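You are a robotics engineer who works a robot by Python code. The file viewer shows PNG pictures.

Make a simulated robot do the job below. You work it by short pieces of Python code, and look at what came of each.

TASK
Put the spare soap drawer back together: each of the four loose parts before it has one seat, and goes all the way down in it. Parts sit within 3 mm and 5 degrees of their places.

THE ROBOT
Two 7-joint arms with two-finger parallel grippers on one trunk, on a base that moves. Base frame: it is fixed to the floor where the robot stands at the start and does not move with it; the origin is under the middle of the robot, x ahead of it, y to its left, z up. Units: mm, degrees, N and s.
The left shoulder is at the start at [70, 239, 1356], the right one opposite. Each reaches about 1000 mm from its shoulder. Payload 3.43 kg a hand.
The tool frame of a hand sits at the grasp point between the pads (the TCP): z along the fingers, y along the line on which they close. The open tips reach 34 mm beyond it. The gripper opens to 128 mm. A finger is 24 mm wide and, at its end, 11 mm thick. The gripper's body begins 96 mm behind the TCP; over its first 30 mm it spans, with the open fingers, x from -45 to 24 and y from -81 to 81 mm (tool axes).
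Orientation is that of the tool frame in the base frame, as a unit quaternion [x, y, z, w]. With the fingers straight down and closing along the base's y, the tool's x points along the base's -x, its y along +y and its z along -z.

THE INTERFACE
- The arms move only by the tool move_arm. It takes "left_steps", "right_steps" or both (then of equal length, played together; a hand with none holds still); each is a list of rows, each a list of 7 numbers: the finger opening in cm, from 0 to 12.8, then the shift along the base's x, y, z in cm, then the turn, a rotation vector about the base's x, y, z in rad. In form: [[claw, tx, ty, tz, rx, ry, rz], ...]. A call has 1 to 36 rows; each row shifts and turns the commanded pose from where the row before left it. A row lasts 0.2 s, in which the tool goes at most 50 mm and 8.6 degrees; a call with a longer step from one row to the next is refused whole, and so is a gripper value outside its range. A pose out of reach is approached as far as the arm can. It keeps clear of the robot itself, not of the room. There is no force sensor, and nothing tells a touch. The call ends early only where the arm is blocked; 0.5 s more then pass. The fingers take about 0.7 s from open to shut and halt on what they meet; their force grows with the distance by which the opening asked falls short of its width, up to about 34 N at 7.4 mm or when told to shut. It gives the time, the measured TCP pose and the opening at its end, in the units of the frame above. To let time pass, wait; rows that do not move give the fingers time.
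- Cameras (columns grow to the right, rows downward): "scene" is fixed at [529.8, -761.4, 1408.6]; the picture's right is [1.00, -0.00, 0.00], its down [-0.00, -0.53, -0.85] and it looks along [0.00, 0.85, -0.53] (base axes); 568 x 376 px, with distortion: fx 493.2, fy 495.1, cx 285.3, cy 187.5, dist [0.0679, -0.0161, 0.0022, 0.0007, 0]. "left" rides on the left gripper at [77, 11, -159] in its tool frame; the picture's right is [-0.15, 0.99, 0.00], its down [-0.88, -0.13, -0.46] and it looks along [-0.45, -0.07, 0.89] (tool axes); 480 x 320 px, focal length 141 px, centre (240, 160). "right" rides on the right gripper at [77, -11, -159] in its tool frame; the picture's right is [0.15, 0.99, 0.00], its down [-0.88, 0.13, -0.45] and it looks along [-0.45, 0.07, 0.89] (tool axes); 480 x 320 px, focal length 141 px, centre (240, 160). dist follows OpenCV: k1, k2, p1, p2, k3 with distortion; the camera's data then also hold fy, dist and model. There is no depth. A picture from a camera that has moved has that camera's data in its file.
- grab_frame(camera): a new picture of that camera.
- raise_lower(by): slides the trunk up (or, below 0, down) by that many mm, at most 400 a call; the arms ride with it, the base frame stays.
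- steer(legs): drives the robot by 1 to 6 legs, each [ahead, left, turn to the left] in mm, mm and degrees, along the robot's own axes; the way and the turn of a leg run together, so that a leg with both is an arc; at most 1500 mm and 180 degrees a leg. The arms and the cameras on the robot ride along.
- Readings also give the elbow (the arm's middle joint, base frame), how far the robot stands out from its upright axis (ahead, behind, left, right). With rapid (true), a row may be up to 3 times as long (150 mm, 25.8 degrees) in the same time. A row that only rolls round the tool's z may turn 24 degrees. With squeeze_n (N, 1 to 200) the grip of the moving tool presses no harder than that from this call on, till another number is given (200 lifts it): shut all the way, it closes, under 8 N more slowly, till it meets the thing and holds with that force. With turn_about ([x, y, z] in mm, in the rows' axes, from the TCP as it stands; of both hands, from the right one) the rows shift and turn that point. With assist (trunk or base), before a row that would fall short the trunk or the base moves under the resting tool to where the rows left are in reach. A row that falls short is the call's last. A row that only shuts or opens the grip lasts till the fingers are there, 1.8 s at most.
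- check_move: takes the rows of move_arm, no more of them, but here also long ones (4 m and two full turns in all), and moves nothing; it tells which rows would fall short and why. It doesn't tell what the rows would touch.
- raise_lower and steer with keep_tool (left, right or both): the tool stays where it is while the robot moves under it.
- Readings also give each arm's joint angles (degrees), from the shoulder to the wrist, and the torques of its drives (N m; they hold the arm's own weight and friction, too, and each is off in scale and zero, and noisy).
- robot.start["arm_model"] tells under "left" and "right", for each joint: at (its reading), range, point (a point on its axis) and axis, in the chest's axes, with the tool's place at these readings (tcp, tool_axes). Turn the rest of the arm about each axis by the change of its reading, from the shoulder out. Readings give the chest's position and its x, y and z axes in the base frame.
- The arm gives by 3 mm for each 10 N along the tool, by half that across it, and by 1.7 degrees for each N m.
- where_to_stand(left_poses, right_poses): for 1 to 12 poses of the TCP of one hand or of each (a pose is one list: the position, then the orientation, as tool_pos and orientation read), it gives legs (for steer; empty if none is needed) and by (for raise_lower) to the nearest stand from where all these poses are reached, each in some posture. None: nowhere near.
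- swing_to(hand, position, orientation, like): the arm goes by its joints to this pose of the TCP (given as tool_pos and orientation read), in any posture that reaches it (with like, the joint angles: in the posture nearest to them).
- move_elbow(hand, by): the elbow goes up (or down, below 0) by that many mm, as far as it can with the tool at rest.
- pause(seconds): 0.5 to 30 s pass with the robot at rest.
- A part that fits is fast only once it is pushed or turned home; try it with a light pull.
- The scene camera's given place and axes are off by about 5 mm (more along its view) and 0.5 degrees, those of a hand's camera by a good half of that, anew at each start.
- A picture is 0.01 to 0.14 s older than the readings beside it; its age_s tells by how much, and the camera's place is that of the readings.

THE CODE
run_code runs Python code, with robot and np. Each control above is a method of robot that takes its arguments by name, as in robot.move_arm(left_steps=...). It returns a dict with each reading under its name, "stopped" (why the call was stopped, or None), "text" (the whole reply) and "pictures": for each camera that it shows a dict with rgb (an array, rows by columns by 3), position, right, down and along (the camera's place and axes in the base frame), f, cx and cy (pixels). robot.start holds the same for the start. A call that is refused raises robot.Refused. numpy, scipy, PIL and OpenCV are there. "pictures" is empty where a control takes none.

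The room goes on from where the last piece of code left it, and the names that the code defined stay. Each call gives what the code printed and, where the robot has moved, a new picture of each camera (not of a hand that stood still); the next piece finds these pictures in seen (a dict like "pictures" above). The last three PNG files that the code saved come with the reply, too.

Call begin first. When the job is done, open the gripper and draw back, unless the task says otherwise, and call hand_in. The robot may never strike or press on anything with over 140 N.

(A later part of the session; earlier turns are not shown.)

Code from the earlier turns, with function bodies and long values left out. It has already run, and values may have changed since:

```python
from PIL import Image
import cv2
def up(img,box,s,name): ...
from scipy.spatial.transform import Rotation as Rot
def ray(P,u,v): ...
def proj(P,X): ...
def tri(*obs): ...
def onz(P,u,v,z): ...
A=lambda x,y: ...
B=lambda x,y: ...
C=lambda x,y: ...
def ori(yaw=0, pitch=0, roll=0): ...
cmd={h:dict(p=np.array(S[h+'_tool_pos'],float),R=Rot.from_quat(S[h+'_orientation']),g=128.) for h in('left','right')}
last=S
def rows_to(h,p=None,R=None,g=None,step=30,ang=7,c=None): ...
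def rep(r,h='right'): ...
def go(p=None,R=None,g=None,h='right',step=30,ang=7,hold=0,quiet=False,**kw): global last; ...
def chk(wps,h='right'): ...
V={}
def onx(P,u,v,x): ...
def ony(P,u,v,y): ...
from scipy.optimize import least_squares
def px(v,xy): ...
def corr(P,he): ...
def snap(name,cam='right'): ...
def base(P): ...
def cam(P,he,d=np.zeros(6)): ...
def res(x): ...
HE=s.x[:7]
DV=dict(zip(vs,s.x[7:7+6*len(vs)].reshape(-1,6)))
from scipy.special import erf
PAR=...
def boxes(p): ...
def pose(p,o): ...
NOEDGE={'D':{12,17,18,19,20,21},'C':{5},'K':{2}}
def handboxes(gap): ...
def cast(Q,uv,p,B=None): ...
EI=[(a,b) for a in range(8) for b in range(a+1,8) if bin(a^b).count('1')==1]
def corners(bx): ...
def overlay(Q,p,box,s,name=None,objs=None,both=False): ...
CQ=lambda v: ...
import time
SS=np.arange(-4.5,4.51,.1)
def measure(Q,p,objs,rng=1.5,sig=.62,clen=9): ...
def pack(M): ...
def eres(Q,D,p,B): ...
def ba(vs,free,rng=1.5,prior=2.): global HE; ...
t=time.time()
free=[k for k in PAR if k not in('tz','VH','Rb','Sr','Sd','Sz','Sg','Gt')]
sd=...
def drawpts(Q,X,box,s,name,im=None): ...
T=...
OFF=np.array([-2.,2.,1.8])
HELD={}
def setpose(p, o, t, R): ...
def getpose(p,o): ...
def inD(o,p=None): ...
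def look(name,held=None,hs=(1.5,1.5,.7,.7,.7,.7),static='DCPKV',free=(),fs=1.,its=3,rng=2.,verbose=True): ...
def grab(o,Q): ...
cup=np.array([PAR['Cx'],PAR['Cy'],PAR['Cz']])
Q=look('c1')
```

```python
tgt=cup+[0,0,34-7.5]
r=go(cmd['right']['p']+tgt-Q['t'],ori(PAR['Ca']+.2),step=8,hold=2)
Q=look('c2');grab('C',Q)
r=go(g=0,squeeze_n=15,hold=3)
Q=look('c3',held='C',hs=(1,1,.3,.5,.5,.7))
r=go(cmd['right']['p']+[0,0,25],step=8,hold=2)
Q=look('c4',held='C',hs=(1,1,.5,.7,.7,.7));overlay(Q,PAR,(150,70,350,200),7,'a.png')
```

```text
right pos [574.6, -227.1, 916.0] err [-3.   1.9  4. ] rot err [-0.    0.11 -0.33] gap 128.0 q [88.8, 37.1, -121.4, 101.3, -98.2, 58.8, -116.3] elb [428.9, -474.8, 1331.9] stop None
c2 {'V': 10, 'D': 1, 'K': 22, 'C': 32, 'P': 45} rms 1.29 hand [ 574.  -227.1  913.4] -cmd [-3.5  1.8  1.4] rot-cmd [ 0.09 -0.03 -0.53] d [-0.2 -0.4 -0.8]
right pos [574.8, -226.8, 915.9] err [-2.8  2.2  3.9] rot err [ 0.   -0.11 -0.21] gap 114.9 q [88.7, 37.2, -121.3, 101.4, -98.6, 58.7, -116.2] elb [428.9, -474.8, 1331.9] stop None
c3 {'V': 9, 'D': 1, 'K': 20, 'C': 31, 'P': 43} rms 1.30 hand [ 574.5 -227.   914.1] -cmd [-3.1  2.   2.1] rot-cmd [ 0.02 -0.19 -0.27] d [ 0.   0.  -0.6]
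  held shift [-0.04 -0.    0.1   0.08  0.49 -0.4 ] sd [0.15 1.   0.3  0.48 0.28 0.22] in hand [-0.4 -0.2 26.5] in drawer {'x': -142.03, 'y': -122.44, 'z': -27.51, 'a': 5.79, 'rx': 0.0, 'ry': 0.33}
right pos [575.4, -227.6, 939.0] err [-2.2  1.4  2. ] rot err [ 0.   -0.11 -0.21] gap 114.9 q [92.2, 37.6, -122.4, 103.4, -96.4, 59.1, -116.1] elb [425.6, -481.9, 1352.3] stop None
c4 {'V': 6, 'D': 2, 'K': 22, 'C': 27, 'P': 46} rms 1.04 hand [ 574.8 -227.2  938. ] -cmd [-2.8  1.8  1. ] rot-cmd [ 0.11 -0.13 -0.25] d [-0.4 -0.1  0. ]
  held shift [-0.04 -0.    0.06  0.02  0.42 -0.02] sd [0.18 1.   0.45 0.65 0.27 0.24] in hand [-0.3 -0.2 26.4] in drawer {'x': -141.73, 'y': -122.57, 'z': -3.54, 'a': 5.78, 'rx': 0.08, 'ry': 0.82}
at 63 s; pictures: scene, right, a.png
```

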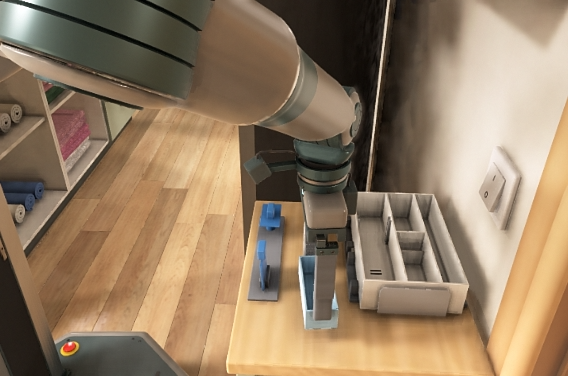

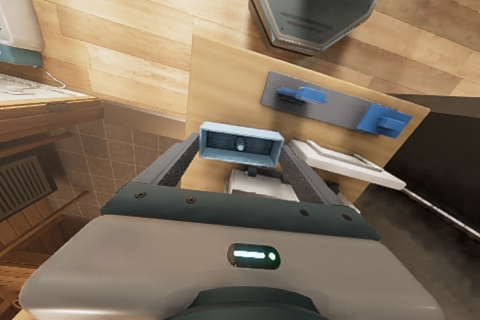

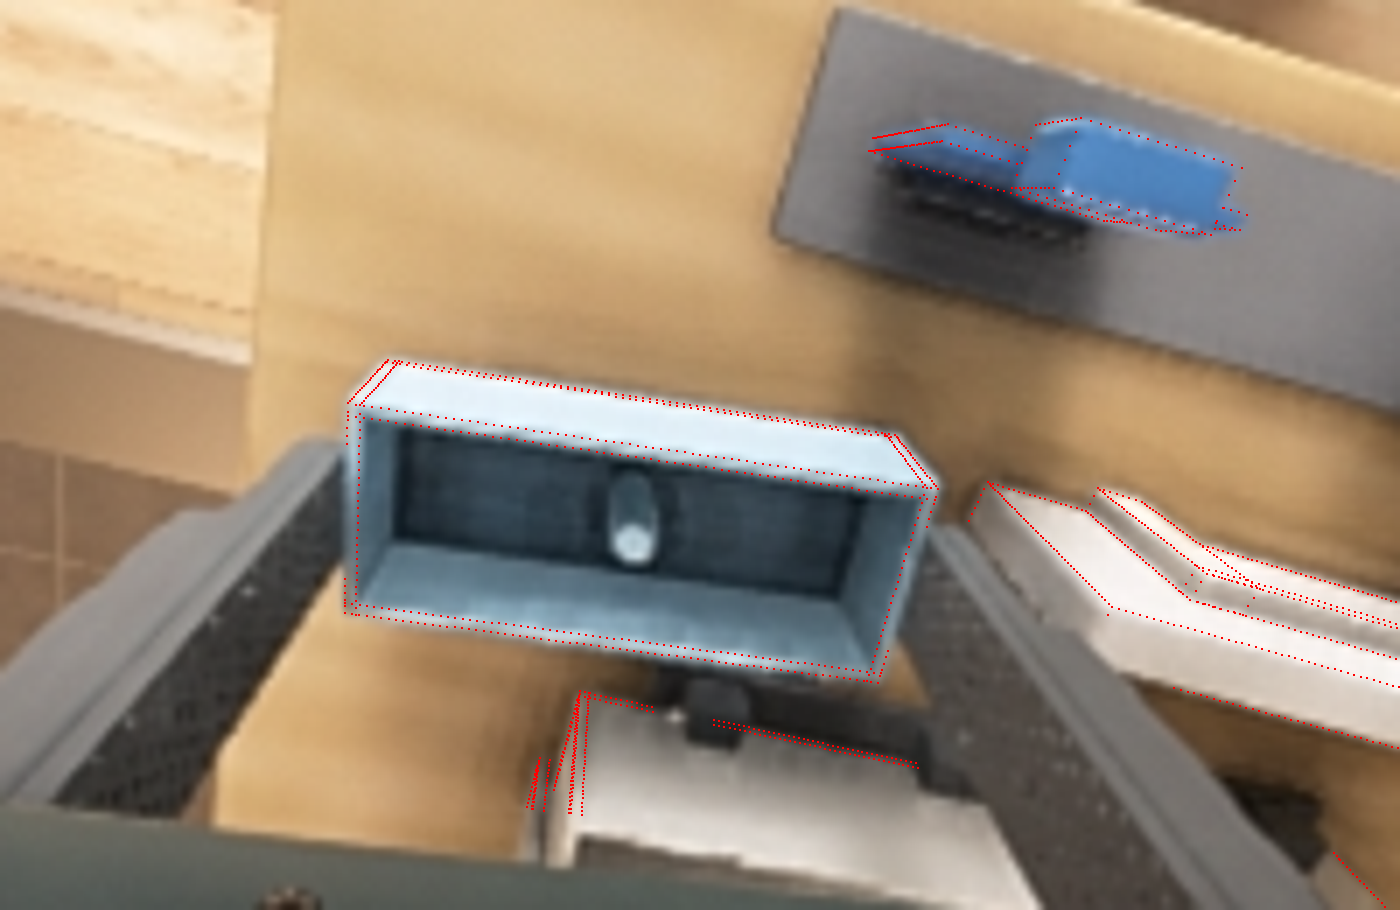

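```python
PAR['CH']=36.2
HELD['C']=(HELD['C'][0],V['c2']['cR'].inv()*Rot.from_euler('z',PAR['Ca']+.2,degrees=True))
def target(o,loc,a=0,rx=0,ry=0):
    """hand pose that puts held part o at loc (drawer frame)"""
    td,Rd=getpose(PAR,'D');R=Rd*Rot.from_rotvec(np.radians([rx,ry,0]))*Rot.from_euler('z',a,degrees=True);t=td+Rd.apply(loc)
    th,Rh=HELD[o];Rt=R*Rh.inv();return t-Rt.apply(th),Rt
def servo(Q,t,R,gain=1.,**kw):
    c=cmd['right'];dR=(R*Q['R'].inv())
    return go(c['p']+(t-Q['t']),dR*c['R'],**kw)
seatC=np.array([(PAR['w1']+PAR['w2'])/2,(-PAR['DL']/2+PAR['Dt']+PAR['cw']-PAR['Dt']/2)/2,0]);print(seatC)
r=go(cmd['right']['p']+[0,0,70],step=20)
t,R=target('C',seatC+[0,0,36.2+25]);print(t)
r=go([t[0]+2.5-15,t[1]-2,cmd['right']['p'][2]],R,step=20,hold=1)
r=go(t-[-2.5,2,1.8],R,step=10,hold=2)
Q=look('c5',held='C',hs=(.5,.3,.3,.3,.3,.3));overlay(Q,PAR,(150,70,350,200),7,'a.png')
```

```text
[ 13.28636447 -58.75927637   0.        ]
right pos [574.6, -226.3, 1009.5] err [-3.   2.7  2.5] rot err [ 0.   -0.11 -0.21] gap 114.9 q [98.3, 39.8, -119.5, 107.4, -91.3, 64.8, -117.0] elb [418.4, -492.2, 1390.7] stop None
[ 732.73062207 -170.64931517 1002.72797562]
right pos [716.7, -171.0, 1008.5] err [-3.5  1.6  1.5] rot err [0.   0.   0.04] gap 114.9 q [92.5, 23.5, -113.2, 73.4, -81.2, 69.4, -129.6] elb [473.6, -382.7, 1361.0] stop None
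right pos [733.2, -170.2, 1003.1] err [-2.   2.4  2.2] rot err [ 0.12  0.11 -0.07] gap 114.9 q [91.3, 21.9, -112.6, 68.7, -80.5, 69.8, -132.6] elb [477.6, -370.3, 1351.6] stop None
c5 {'D': 31, 'P': 33, 'C': 23} rms 1.01 hand [ 732.8 -171.1 1003.8] -cmd [-2.4  1.5  2.9] rot-cmd [-0.1   0.06 -0.02] d [ 0.2 -1.1  1.4]
  held shift [-0.04  0.   -0.05 -0.    0.41  0.06] sd [0.14 0.3  0.3  0.29 0.3  0.21] in hand [-0.3 -0.2 26.5] in drawer {'x': 13.35, 'y': -59.26, 'z': 62.25, 'a': 0.04, 'rx': -0.13, 'ry': 0.46}
at 67 s; pictures: scene, right, a.png
```

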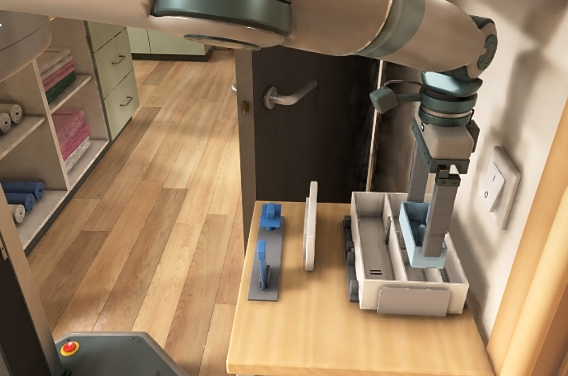

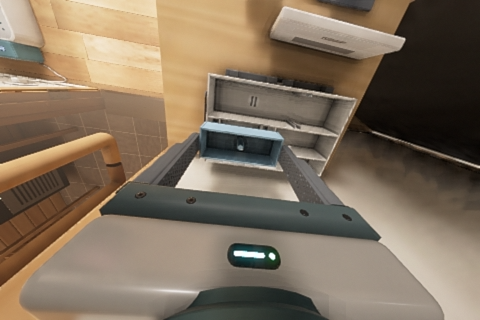

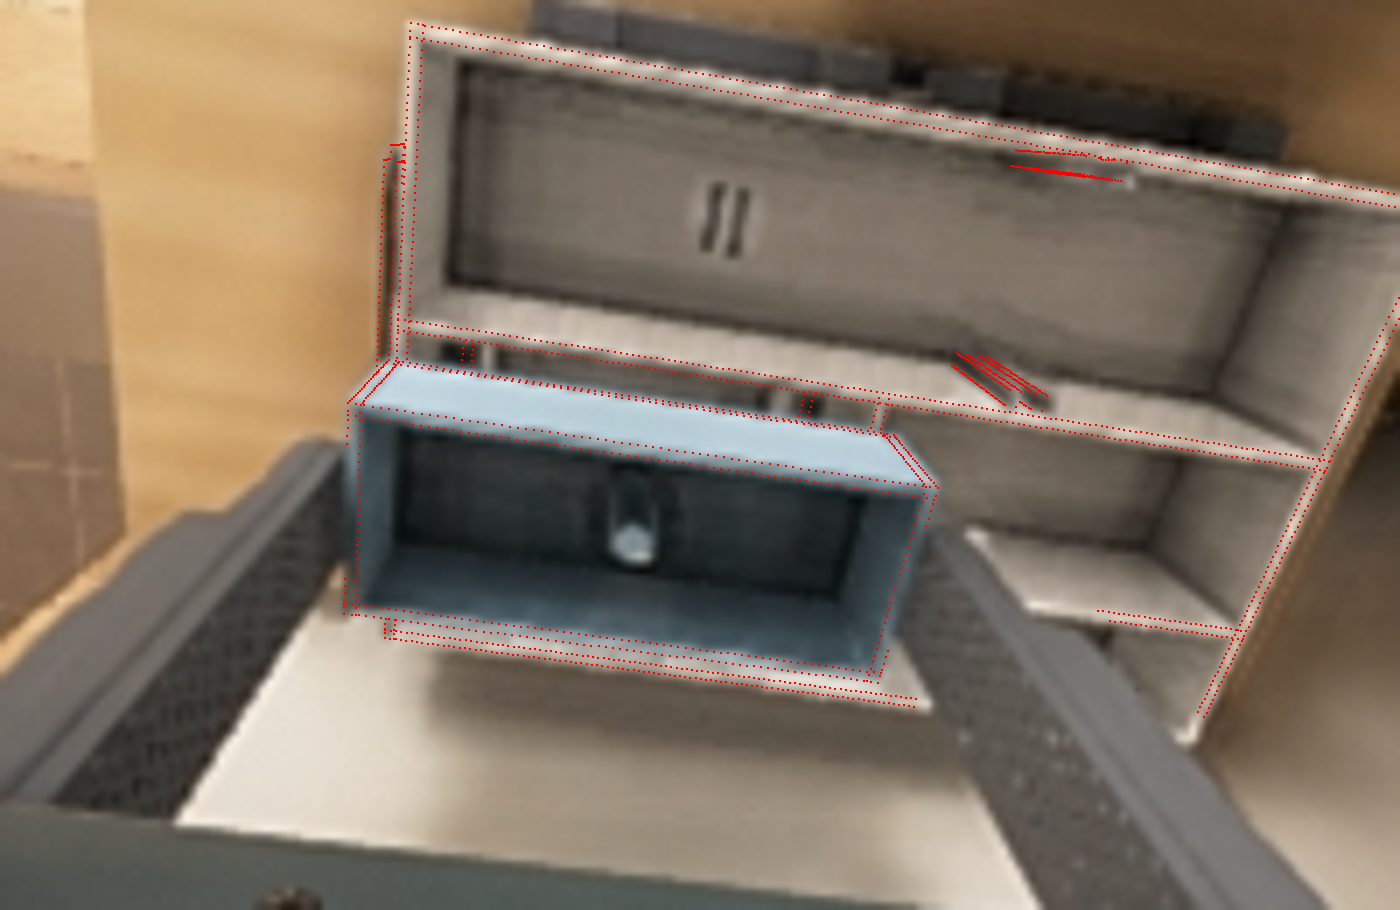

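```python
td,Rd=getpose(PAR,'D');loc=lambda X:Rd.inv().apply(np.array(X)-td).round(1)
def line_tri(obs):
    # rib's top edge is a line along the drawer's x: solve (y,z) from rays
    A_=[];b_=[]
    for Q_,u,v in obs:
        o,d=ray(Q_,u,v);o=Rd.inv().apply(o-td);d=Rd.inv().apply(d);n=np.array([d[2],-d[1]]);n/=np.linalg.norm(n);A_.append(n);b_.append(n@o[1:])
    A_=np.array(A_);x=np.linalg.lstsq(A_,b_,rcond=None)[0];return x.round(1),(A_@x-b_).round(1)
c5=lambda x,y:(CQ('c5'),150+x/7-.5,70+y/7-.5)
pv=lambda v,x,y:(CQ(v),*px(v,(x,y)))
print('rib2',line_tri([c5(780,400),pv('b1',590,725),pv('b2',570,609),pv('b3',620,517),pv('a3',655,470),pv('a12',565,778),pv('a2',676,520)]))
print('rib1',line_tri([c5(490,355),pv('a2',455,480),pv('b4',690,770),pv('a7',1225,552)]))
```

```text
rib2 (array([-16.5, -27.2]), array([-2.5,  1.6,  0.4, -0.6,  2.6, -0. , -1.4]))
rib1 (array([-102.4,  -37.1]), array([ 1.2,  1.1,  0. , -2.3]))
at 67 s; pictures: none, as the robot has not moved
```

```python
PAR.update(rib1=-101.,rib2=-17.)
def handboxes(gap):
    g=gap/2
    return np.array([((-12.5,g+.7,-100),(12.5,g+12,33.5)),((-12.5,-g-12,-100),(12.5,-g-.7,33.5)),((-15,g+2,-100),(15,g+20,5)),((-15,-g-20,-100),(15,-g-2,5)),((-50,-95,-128),(26,95,-94))],float)
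t,R=target('C',seatC+[0,0,36.2+3],ry=.3)
r=servo(Q,t,R,step=8,hold=2)
Q=look('c6',held='C',hs=(.3,.3,.3,.2,.2,.3));overlay(Q,PAR,(190,100,300,180),12,'a.png',both=False);up(Q['rgb'],(190,100,300,180),12,'b.png');print(r['right_joint torques'])
```

```text
right pos [732.3, -169.2, 979.6] err [-2.8  3.   1.7] rot err [-0.12  0.16  0.08] gap 114.9 q [90.5, 20.8, -115.3, 67.3, -79.5, 66.9, -133.1] elb [480.7, -364.9, 1345.3] stop None
c6 {'D': 45, 'P': 29, 'C': 33} rms 0.85 hand [ 732.  -169.6  979.8] -cmd [-3.1  2.6  2. ] rot-cmd [-0.14 -0.06 -0.1 ] d [-1.  -0.3  0.4]
  held shift [-0.01  0.   -0.1   0.    0.1   0.04] sd [0.14 0.3  0.28 0.2  0.21 0.18] in hand [-0.3 -0.2 26.6] in drawer {'x': 12.55, 'y': -57.73, 'z': 38.18, 'a': -0.04, 'rx': -0.03, 'ry': 0.28}
[30.68, 0.88, 8.34, -1.81, 0.02, -0.15, 0.15]
at 69 s; pictures: scene, right, a.png, b.png
```

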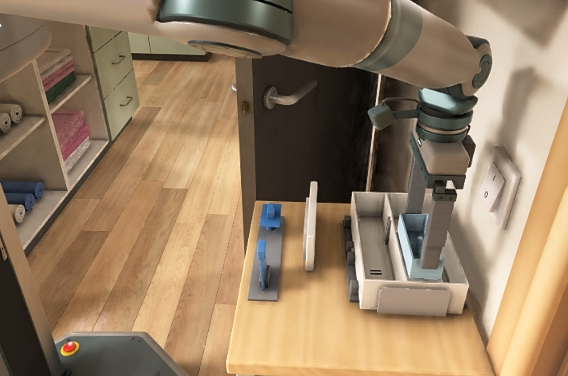

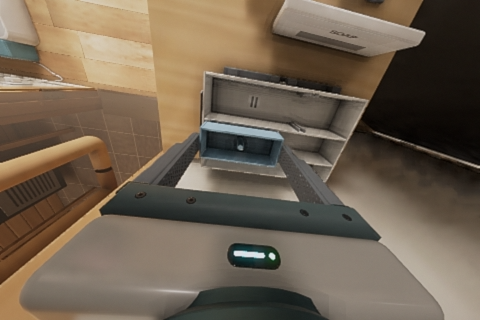

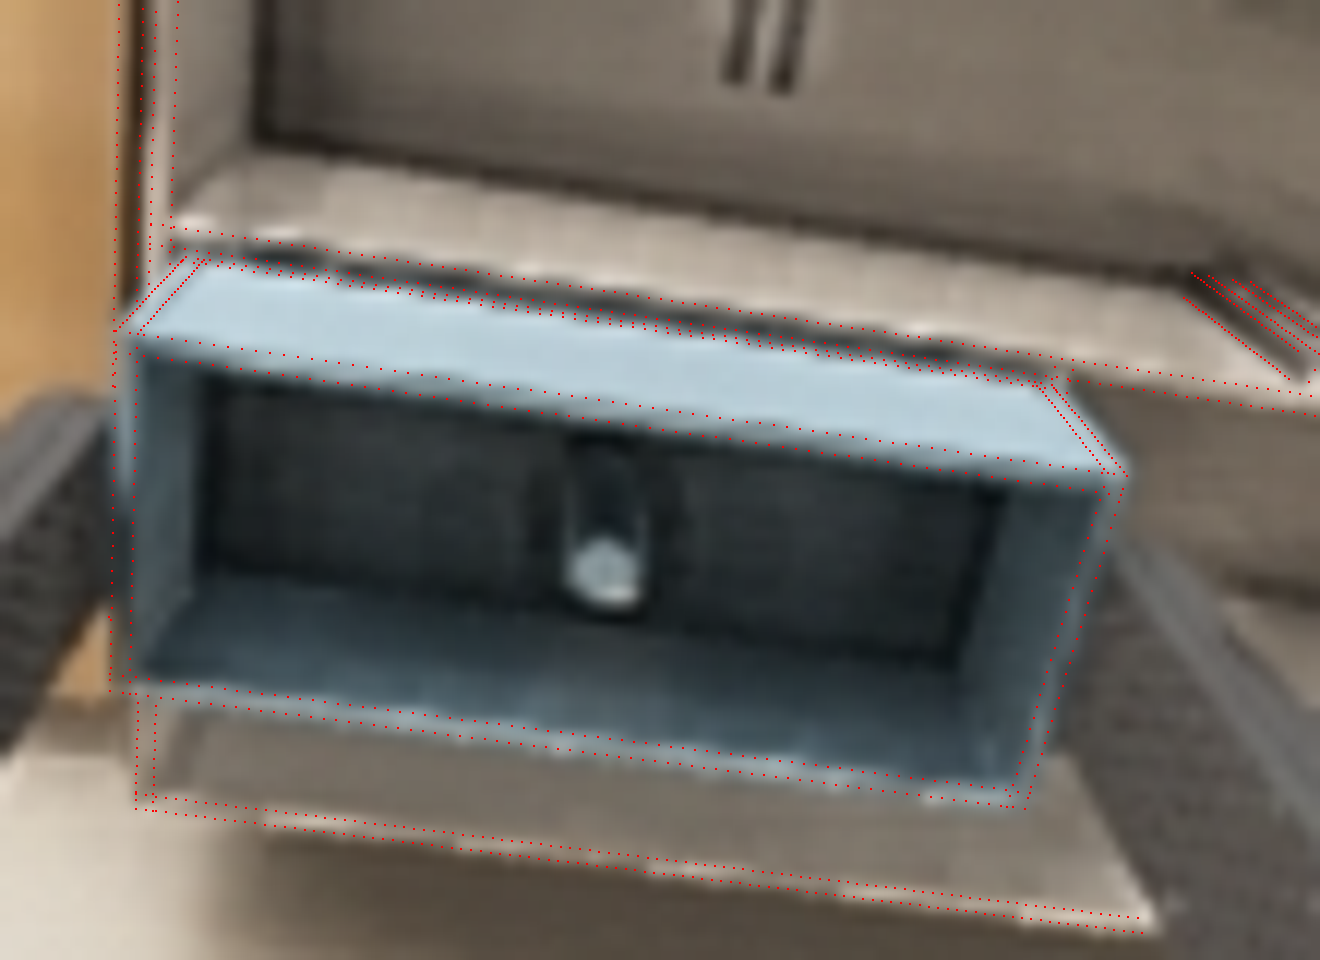

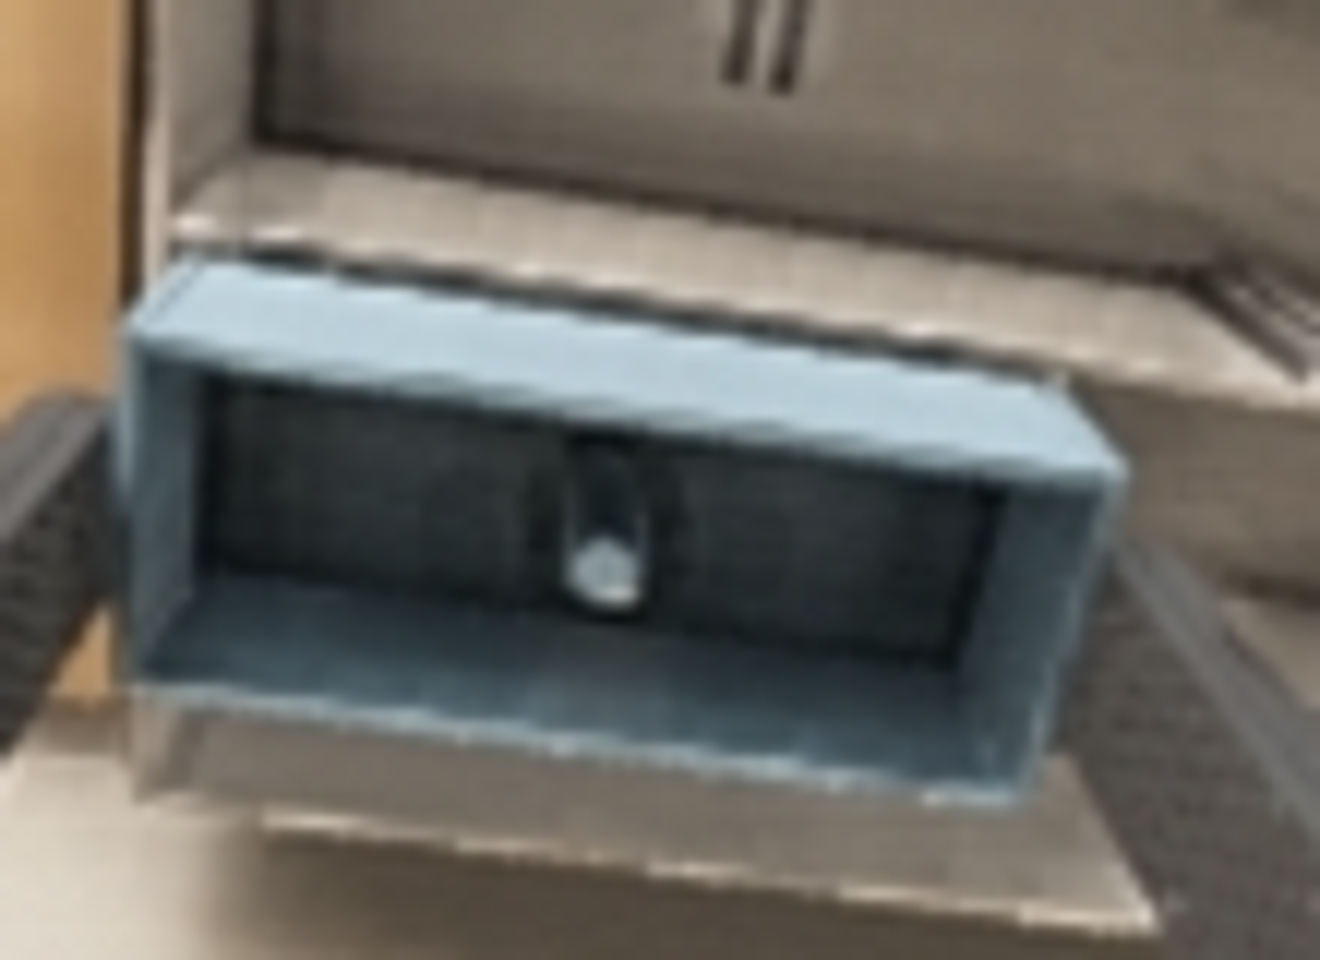

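```python
def dgo(dx=0,dy=0,dz=0,**kw):
    td,Rd=getpose(PAR,'D');kw.setdefault('step',3);kw.setdefault('hold',2)
    r=go(cmd['right']['p']+Rd.apply([dx,dy,dz]),quiet=True,**kw)
    print('cmd',cmd['right']['p'].round(1),'err',(np.array(r['right_tool_pos'])-cmd['right']['p']).round(1),'gap',r['right_finger_gap'],'tq',r['right_joint torques']);return r
dgo(.7,-.8,0)
Q=look('c7',held='C',hs=(.3,.3,.3,.2,.2,.3))
dgo(0,0,-4);dgo(0,0,-4)
Q=look('c8',held='C',hs=(.5,.3,1,.5,.5,.5));overlay(Q,PAR,(190,100,300,180),12,'a.png')
```

```text
cmd [ 735.8 -173.   977.9] err [-2.5  2.4  3. ] gap 114.9 tq [30.5, -0.1, 8.51, -2.17, 0.12, -0.13, 0.09]
c7 {'D': 44, 'P': 31, 'C': 30} rms 0.92 hand [ 732.6 -171.4  980.4] -cmd [-3.2  1.7  2.5] rot-cmd [-0.15 -0.03 -0.12] d [-1.1 -0.7 -0.1]
  held shift [-0.    0.   -0.06  0.01  0.09  0.01] sd [0.14 0.3  0.27 0.2  0.21 0.19] in hand [-0.3 -0.2 26.6] in drawer {'x': 13.19, 'y': -59.48, 'z': 38.68, 'a': -0.06, 'rx': -0.04, 'ry': 0.41}
cmd [ 735.8 -173.   973.9] err [-2.6  2.2  4. ] gap 114.9 tq [29.84, 0.36, 8.11, -2.38, -0.11, -0.35, 0.1]
cmd [ 735.8 -173.   969.9] err [-2.5  1.9  3.2] gap 114.9 tq [31.19, 0.8, 8.4, -2.23, 0.12, -0.06, 0.1]
c8 {'D': 48, 'P': 28, 'C': 25} rms 0.95 hand [ 732.2 -171.3  972. ] -cmd [-3.6  1.7  2.1] rot-cmd [-0.07 -0.24 -0.18] d [-1.  -0.5 -0.4]
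  held shift [ 0.11 -0.   -0.23  0.04  0.13  0.01] sd [0.28 0.3  0.67 0.46 0.45 0.26] in hand [-0.4 -0.2 26.9] in drawer {'x': 13.02, 'y': -59.44, 'z': 30.03, 'a': -0.1, 'rx': 0.09, 'ry': 0.34}
at 71 s; pictures: scene, right, a.png
```

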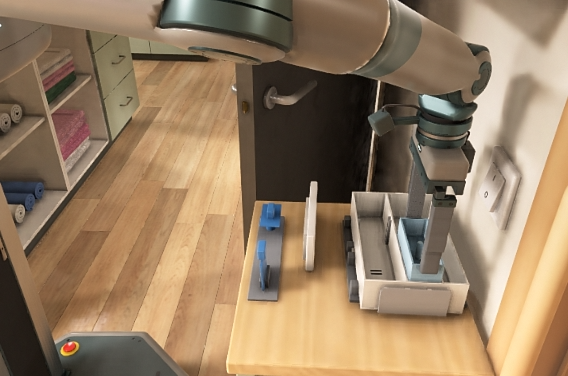

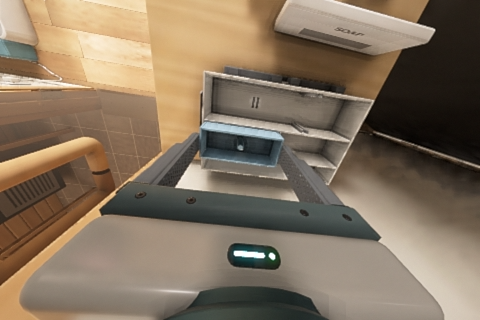

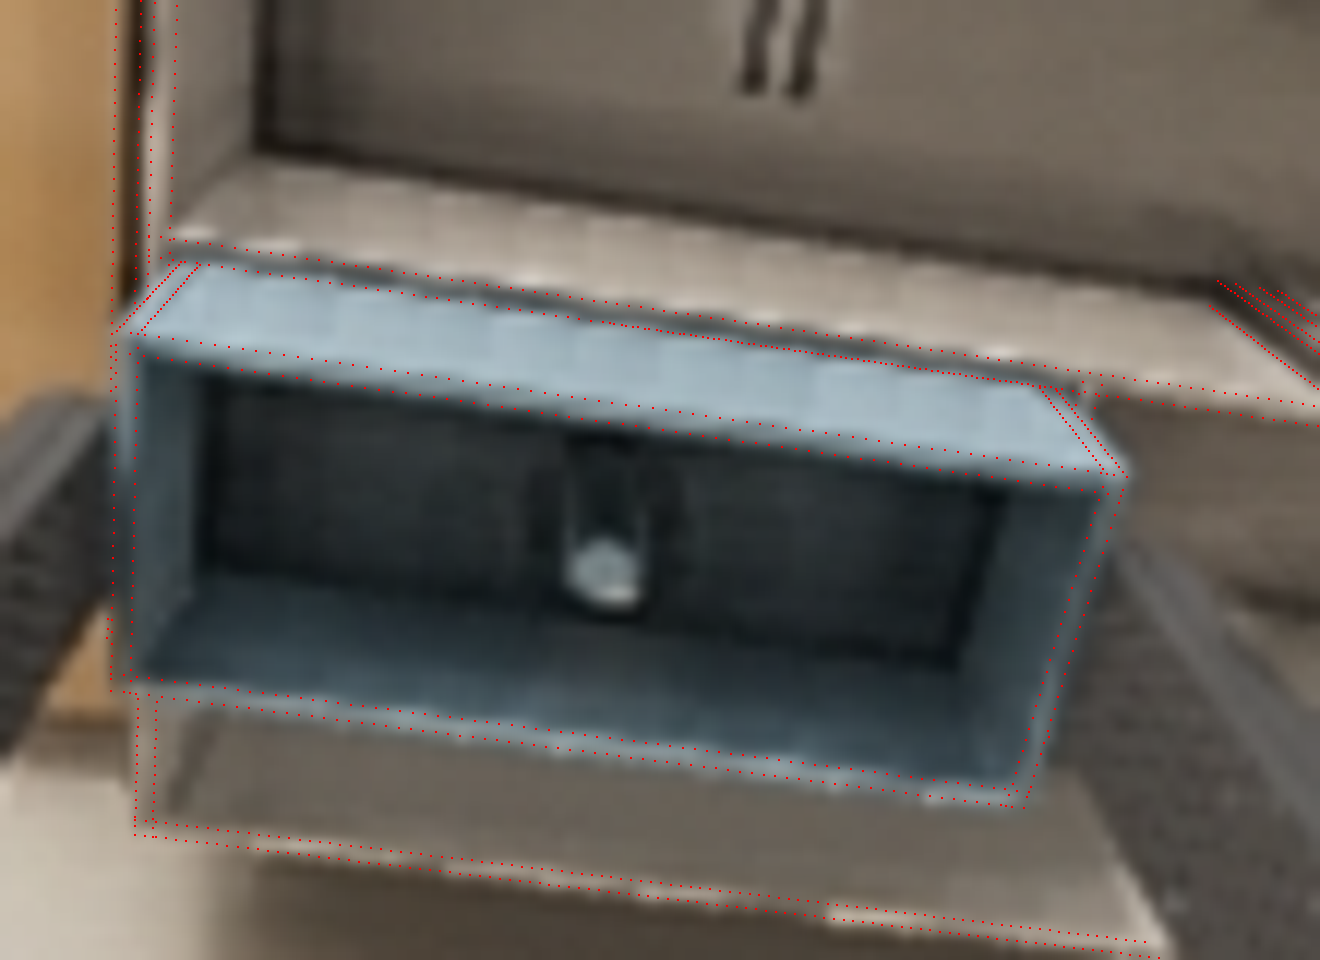

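```python
def descend(total,stepz,thr=2.5,base_t=None):
    t0=base_t if base_t is not None else last['right_joint torques'][0];done=0;hist=[t0]
    while done<total-1e-6:
        s_=min(stepz,total-done);r=dgo(0,0,-s_,hold=1);done+=s_
        tq=r['right_joint torques'][0]
        if tq<np.median(hist)-thr: print('contact after',done);return done
        hist.append(tq)
    print('no contact');return None
dgo(0.2,.3,0)
if descend(12,4) is None: descend(12,1.5)
Q=look('c9',held='C',hs=(.5,.3,1,.5,.5,.5));overlay(Q,PAR,(190,100,300,180),12,'a.png')
```

```text
cmd [ 736.  -172.7  969.9] err [-2.5  2.1  2.9] gap 114.9 tq [30.64, -0.1, 8.61, -2.33, 0.05, -0.16, 0.09]
cmd [ 736.  -172.7  965.9] err [-2.3  1.6  1.8] gap 114.9 tq [30.79, 0.07, 8.21, -2.17, -0.21, -0.34, 0.16]
cmd [ 736.  -172.7  961.9] err [-3.5  2.3  1.9] gap 114.9 tq [30.93, 0.29, 8.38, -2.23, -0.32, -0.48, 0.12]
cmd [ 736.  -172.7  957.9] err [-3.3  0.8  2.8] gap 114.9 tq [30.89, 0.12, 8.34, -2.33, -0.28, -0.45, 0.08]
no contact
cmd [ 736.  -172.7  956.4] err [-2.5  1.   1.7] gap 114.9 tq [30.86, 1.09, 8.27, -2.53, -0.15, -0.3, 0.11]
cmd [ 736.  -172.7  954.9] err [-2.4  1.3  2.6] gap 114.9 tq [30.76, -0.23, 8.18, -2.41, -0.16, -0.37, 0.16]
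cmd [ 736.  -172.7  953.4] err [-2.8  2.8  1.8] gap 114.9 tq [30.75, 1.06, 8.33, -2.2, -0.13, -0.36, 0.1]
cmd [ 736.  -172.7  951.9] err [-1.1  2.6  2.6] gap 114.9 tq [30.8, 0.17, 8.21, -2.46, -0.08, -0.19, 0.1]
cmd [ 736.  -172.7  950.4] err [-3.   1.7  2.9] gap 114.9 tq [30.81, 0.55, 8.19, -2.29, -0.13, -0.31, 0.13]
cmd [ 736.  -172.7  948.9] err [-3.1  1.8  3.4] gap 114.9 tq [29.76, 1.08, 8.09, -2.23, -0.04, -0.27, 0.06]
cmd [ 736.  -172.7  947.4] err [-3.   1.8  4.9] gap 114.9 tq [27.61, -0.68, 7.57, -1.65, 0.1, -0.41, 0.09]
contact after 10.5
c9 {'D': 54, 'P': 27, 'C': 25} rms 1.22 hand [ 733.1 -171.7  951.2] -cmd [-2.9  1.   3.8] rot-cmd [ 0.28 -0.01 -0.14] d [-0.2 -0.8 -0.6]
  held shift [-0.19  0.    0.37 -0.01 -0.24  0.01] sd [0.3  0.3  0.74 0.47 0.51 0.27] in hand [-0.2 -0.2 26.5] in drawer {'x': 13.61, 'y': -59.61, 'z': 9.59, 'a': -0.05, 'rx': 0.42, 'ry': 0.34}
at 79 s; pictures: scene, right, a.png
```

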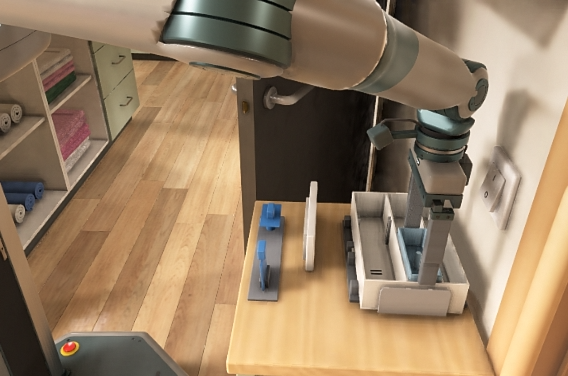

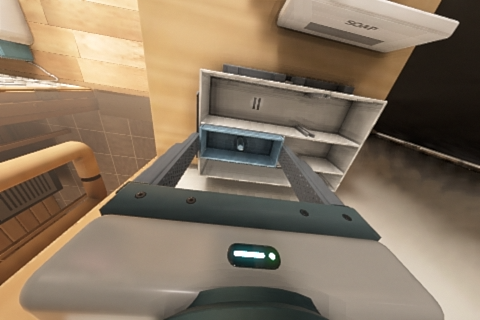

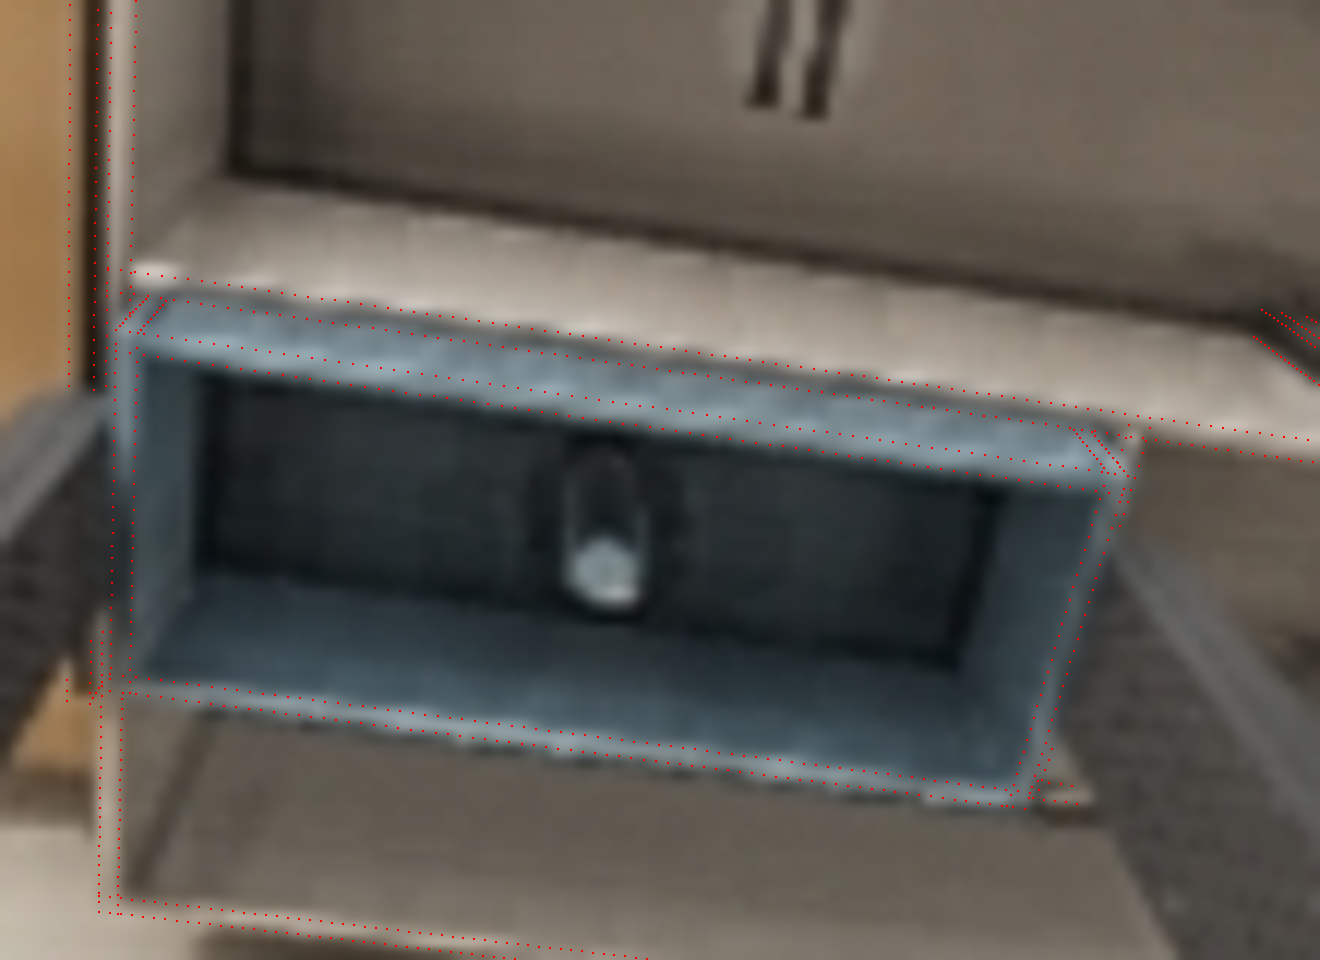

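```python
dgo(0,0.4,1.2)
r=go(g=128,hold=3)
r=go(cmd['right']['p']+[0,0,25],step=8)
r=go(cmd['right']['p']+[-15,0,10],step=10,hold=2)
Q=look('c10',free=['Cx','Cy','Cz','Ca','Crx','Cry'],fs=1.);print(inD('C'));overlay(Q,PAR,(160,70,330,190),8,'a.png')
```

```text
cmd [ 736.  -172.3  948.6] err [-3.2  1.9  3.7] gap 114.9 tq [28.95, 0.2, 7.28, -1.12, 0.13, -0.3, 0.18]
right pos [733.8, -171.0, 951.5] err [-2.2  1.3  2.9] rot err [-0.    0.27  0.2 ] gap 127.8 q [87.7, 20.0, -115.3, 64.7, -80.4, 65.4, -134.3] elb [481.7, -357.5, 1325.1] stop None
right pos [733.4, -171.1, 974.7] err [-2.6  1.2  1.1] rot err [-0.    0.27  0.2 ] gap 127.8 q [89.7, 20.8, -114.7, 66.5, -79.9, 67.1, -133.7] elb [478.4, -363.9, 1341.5] stop None
right pos [718.9, -170.4, 984.5] err [-2.1  1.9  0.9] rot err [-0.01  0.16  0.2 ] gap 127.8 q [91.2, 22.6, -115.1, 71.7, -80.9, 66.9, -130.4] elb [479.7, -374.6, 1351.2] stop None
c10 {'D': 52, 'P': 32, 'C': 16} rms 0.87 hand [ 717.8 -170.9  984.5] -cmd [-3.2  1.5  0.9] rot-cmd [-0.01 -0.07 -0.09] d [-1.1 -0.9  0. ]
   {'Cx': (733.89, 0.52), 'Cy': (-171.71, 1.0), 'Cz': (924.42, 0.96), 'Ca': (-3.45, 0.68), 'Crx': (0.33, 0.95), 'Cry': (1.6, 1.39)}
{'x': 14.15, 'y': -59.61, 'z': 9.33, 'a': -0.76, 'rx': 0.25, 'ry': 1.61}
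at 83 s; pictures: scene, right, a.png
```

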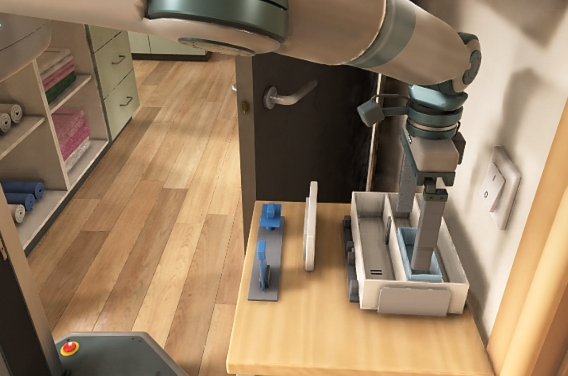

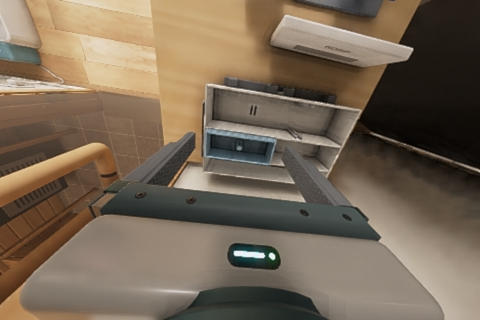

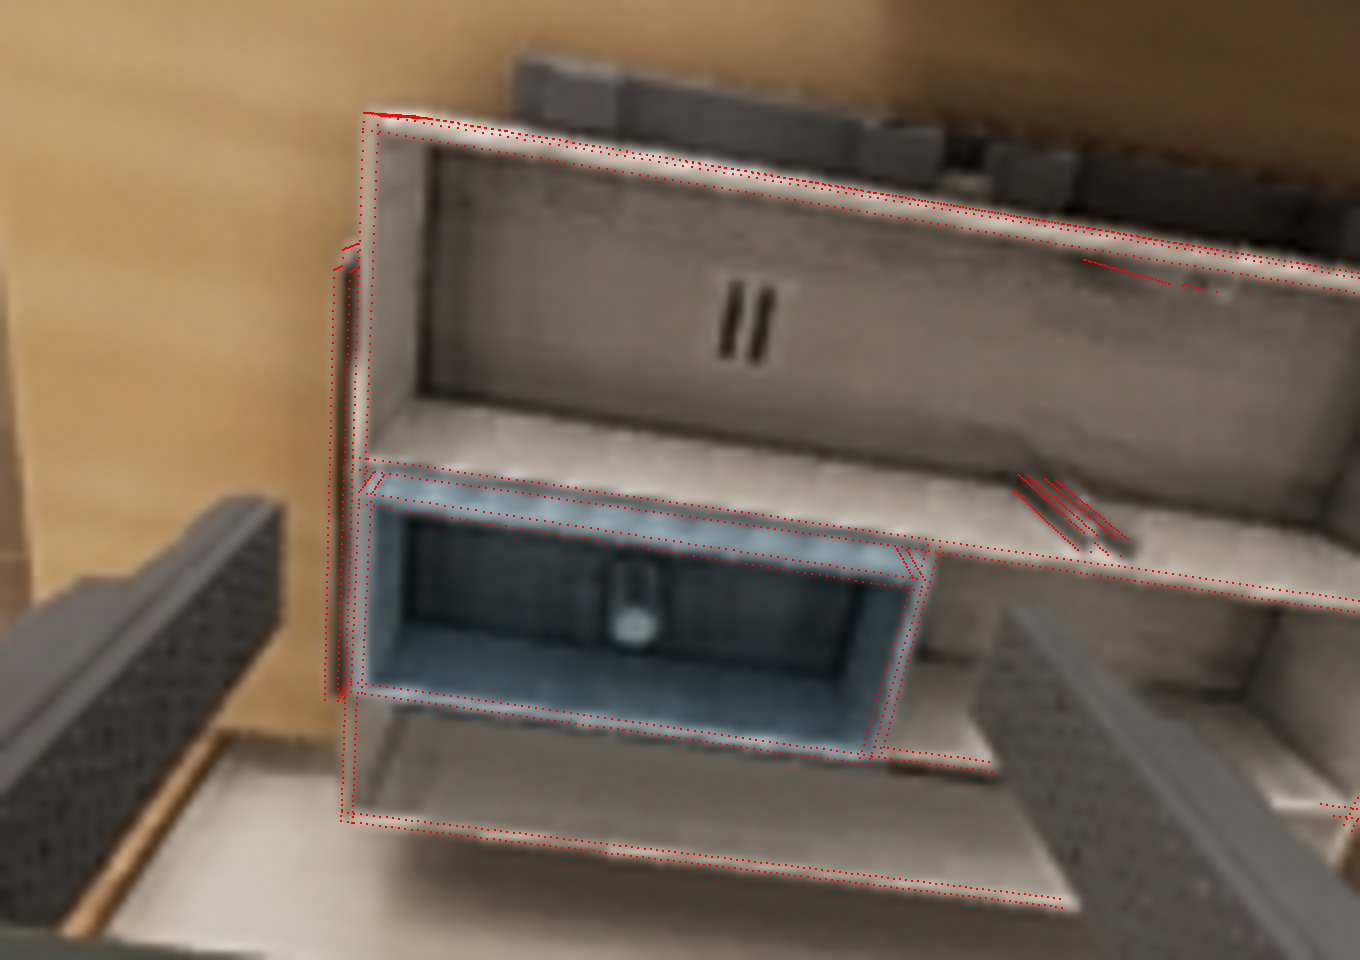

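```python
def blob(Q,X,rad=4.5):
    u=proj(Q,X)[0];g=Q['rgb'].astype(float).mean(2)
    for it in range(4):
        yy,xx=np.mgrid[int(u[1])-8:int(u[1])+10,int(u[0])-8:int(u[0])+10];m=(xx-u[0])**2+(yy-u[1])**2<rad**2
        w=g[yy,xx];hi=np.percentile(w[m],90);lo=np.percentile(w[m],15);w=np.clip((w-lo)/(hi-lo)-.45,0,.4)*m
        u=np.array([(w*xx).sum(),(w*yy).sum()])/w.sum()
    return u
def pegz(Q,z=918.7):
    u=blob(Q,td+Rd.apply([13.5,-59.3,z-td[2]]));o,d=ray(Q,*u);return u,Rd.inv().apply(o+d*(z-o[2])/d[2]-td).round(2)
print(pegz(CQ('c10')))
r=go([733,-120,1000],ori(PAR['Da']),hold=2);Q=look('c11',static='DP');print(pegz(Q));overlay(Q,PAR,(130,70,300,190),8,'a.png')
print(loc(tri((CQ('c10'),*pegz(CQ('c10'))[0]),(Q,*pegz(Q)[0]))[0]))
cap=np.array([PAR['Kx'],PAR['Ky'],PAR['Kz']])
chk([([600,-100,1000],ori(PAR['Ka'])),(cap+[0,0,110],ori(PAR['Ka'])),(cap+[0,0,38],ori(PAR['Ka']))])
overlay(CQ('b9'),PAR,(235,20,320,95),14,'b.png')
```

```text
(array([238.8140638 , 147.71765682]), array([ 13.87, -58.58,   3.61]))
right pos [730.6, -118.2, 1001.3] err [-2.4  1.8  1.3] rot err [0.12 0.11 0.17] gap 127.8 q [91.3, 16.4, -113.2, 66.5, -79.3, 69.5, -129.5] elb [490.9, -330.9, 1351.0] stop None
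c11 {'D': 65, 'P': 39} rms 0.83 hand [ 730.8 -118.2 1001.3] -cmd [-2.2  1.8  1.3] rot-cmd [ 0.02 -0.09 -0.06] d [-0.3 -0.1 -0. ]
(array([209.55128319, 134.74080849]), array([ 14.14, -59.06,   3.61]))
[ 13.4 -58.7   5.2]
every row is in reach
at 84 s; pictures: scene, right, a.png, b.png
```

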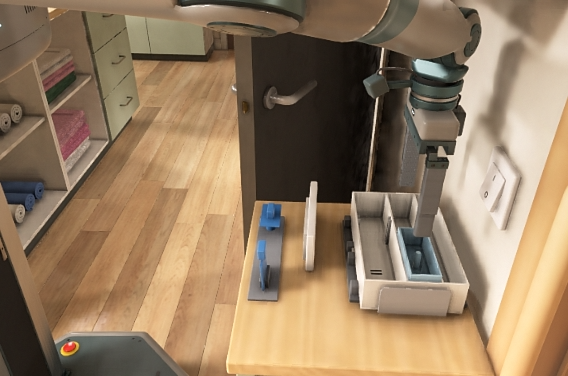

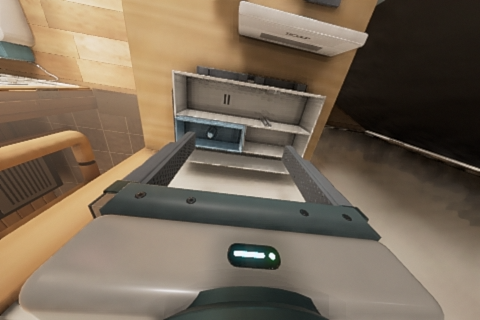

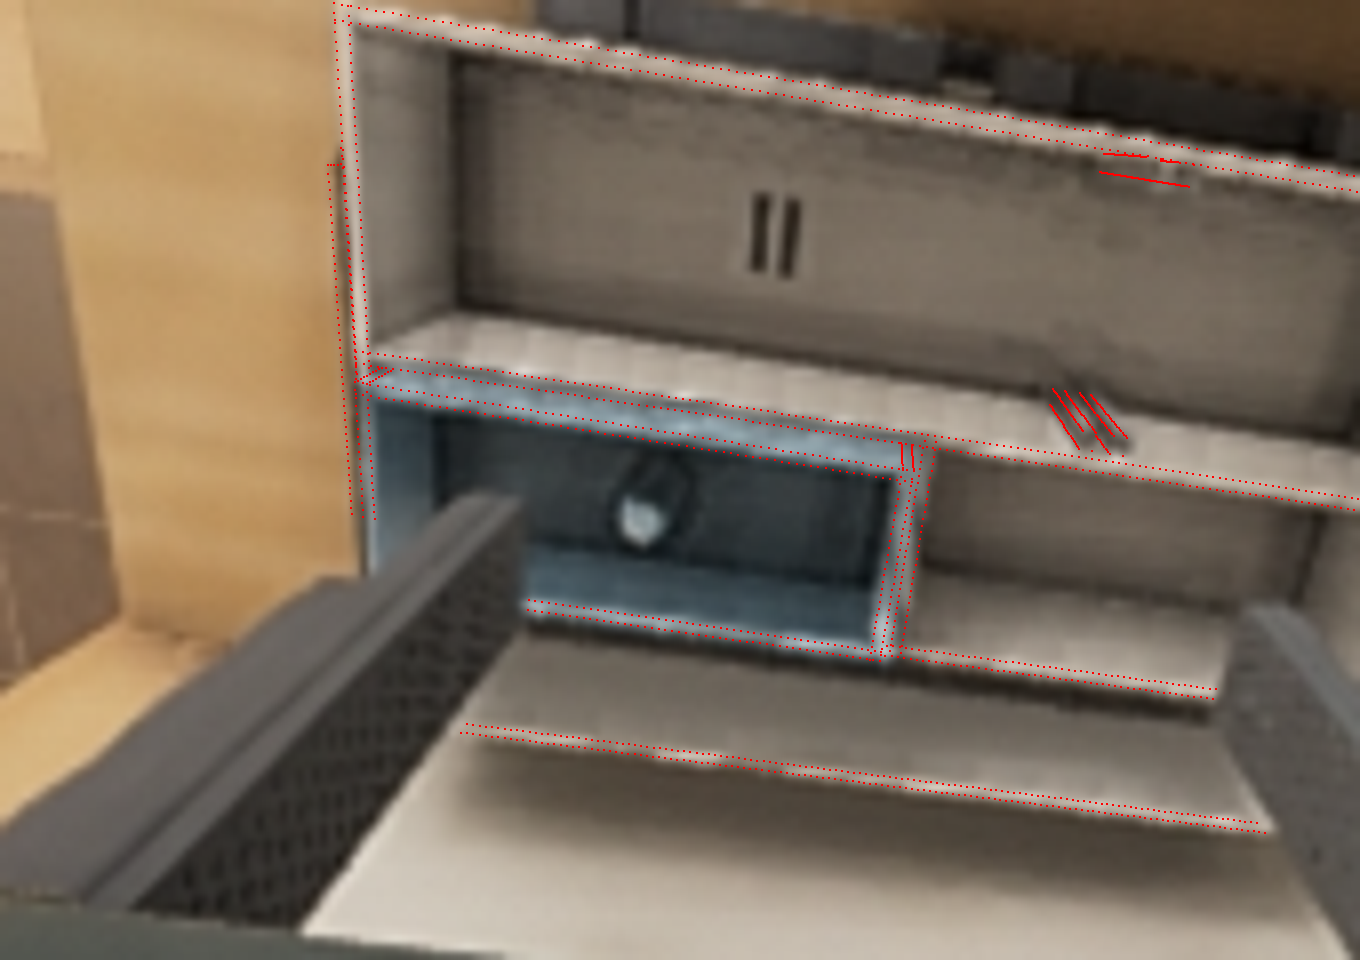

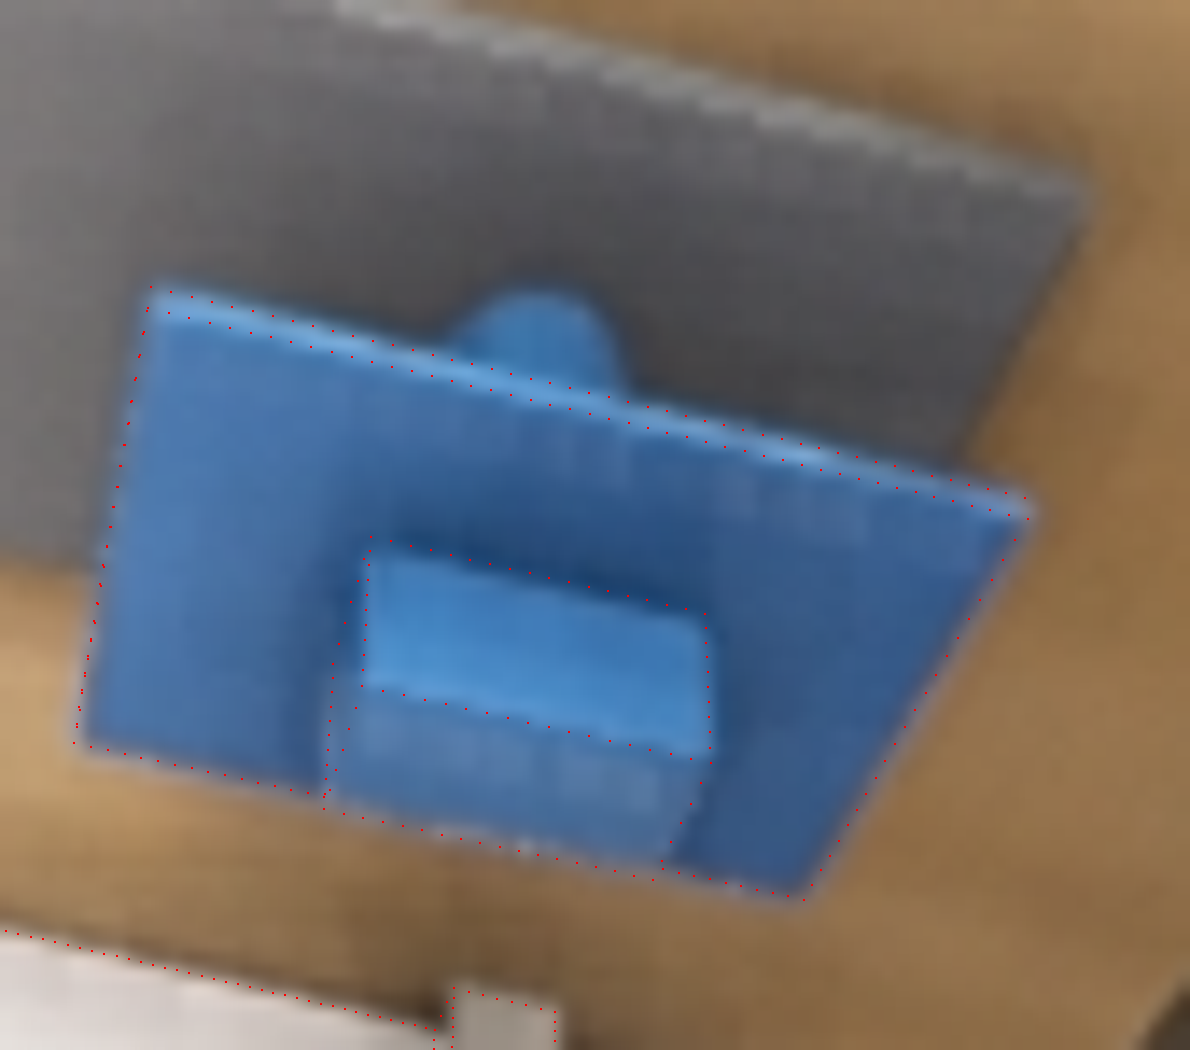

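```python
PEG=np.array([13.7,-58.8,4.])
setpose(PAR,'C',td+Rd.apply([13.6,-59.0,9.3]),Rd)
OFF=np.array([-2.6,1.8,1.6])
r=go([600,-100,1000],ori(PAR['Ka']),g=60,quiet=True)
r=go(cap+[0,0,116]-OFF,quiet=True)
r=go(cap+[0,0,60]-OFF,step=15,hold=2)
Q=look('k1',static='DPKV');overlay(Q,PAR,(180,80,310,190),10,'a.png');print(cap)
```

```text
right pos [500.7, -21.3, 943.5] err [-3.   1.4  1. ] rot err [-0.12 -0.11 -0.07] gap 59.8 q [91.4, 13.7, -120.4, 107.6, -98.8, 61.2, -81.5] elb [493.1, -313.7, 1348.9] stop None
k1 {'V': 11, 'K': 19, 'P': 15} rms 0.64 hand [501.2 -20.2 942.4] -cmd [-2.5  2.5 -0. ] rot-cmd [-0.24 -0.08 -0.05] d [-0.3  0.6 -0.8]
[501.06325095 -20.90397485 884.05124711]
at 89 s; pictures: scene, right, a.png
```

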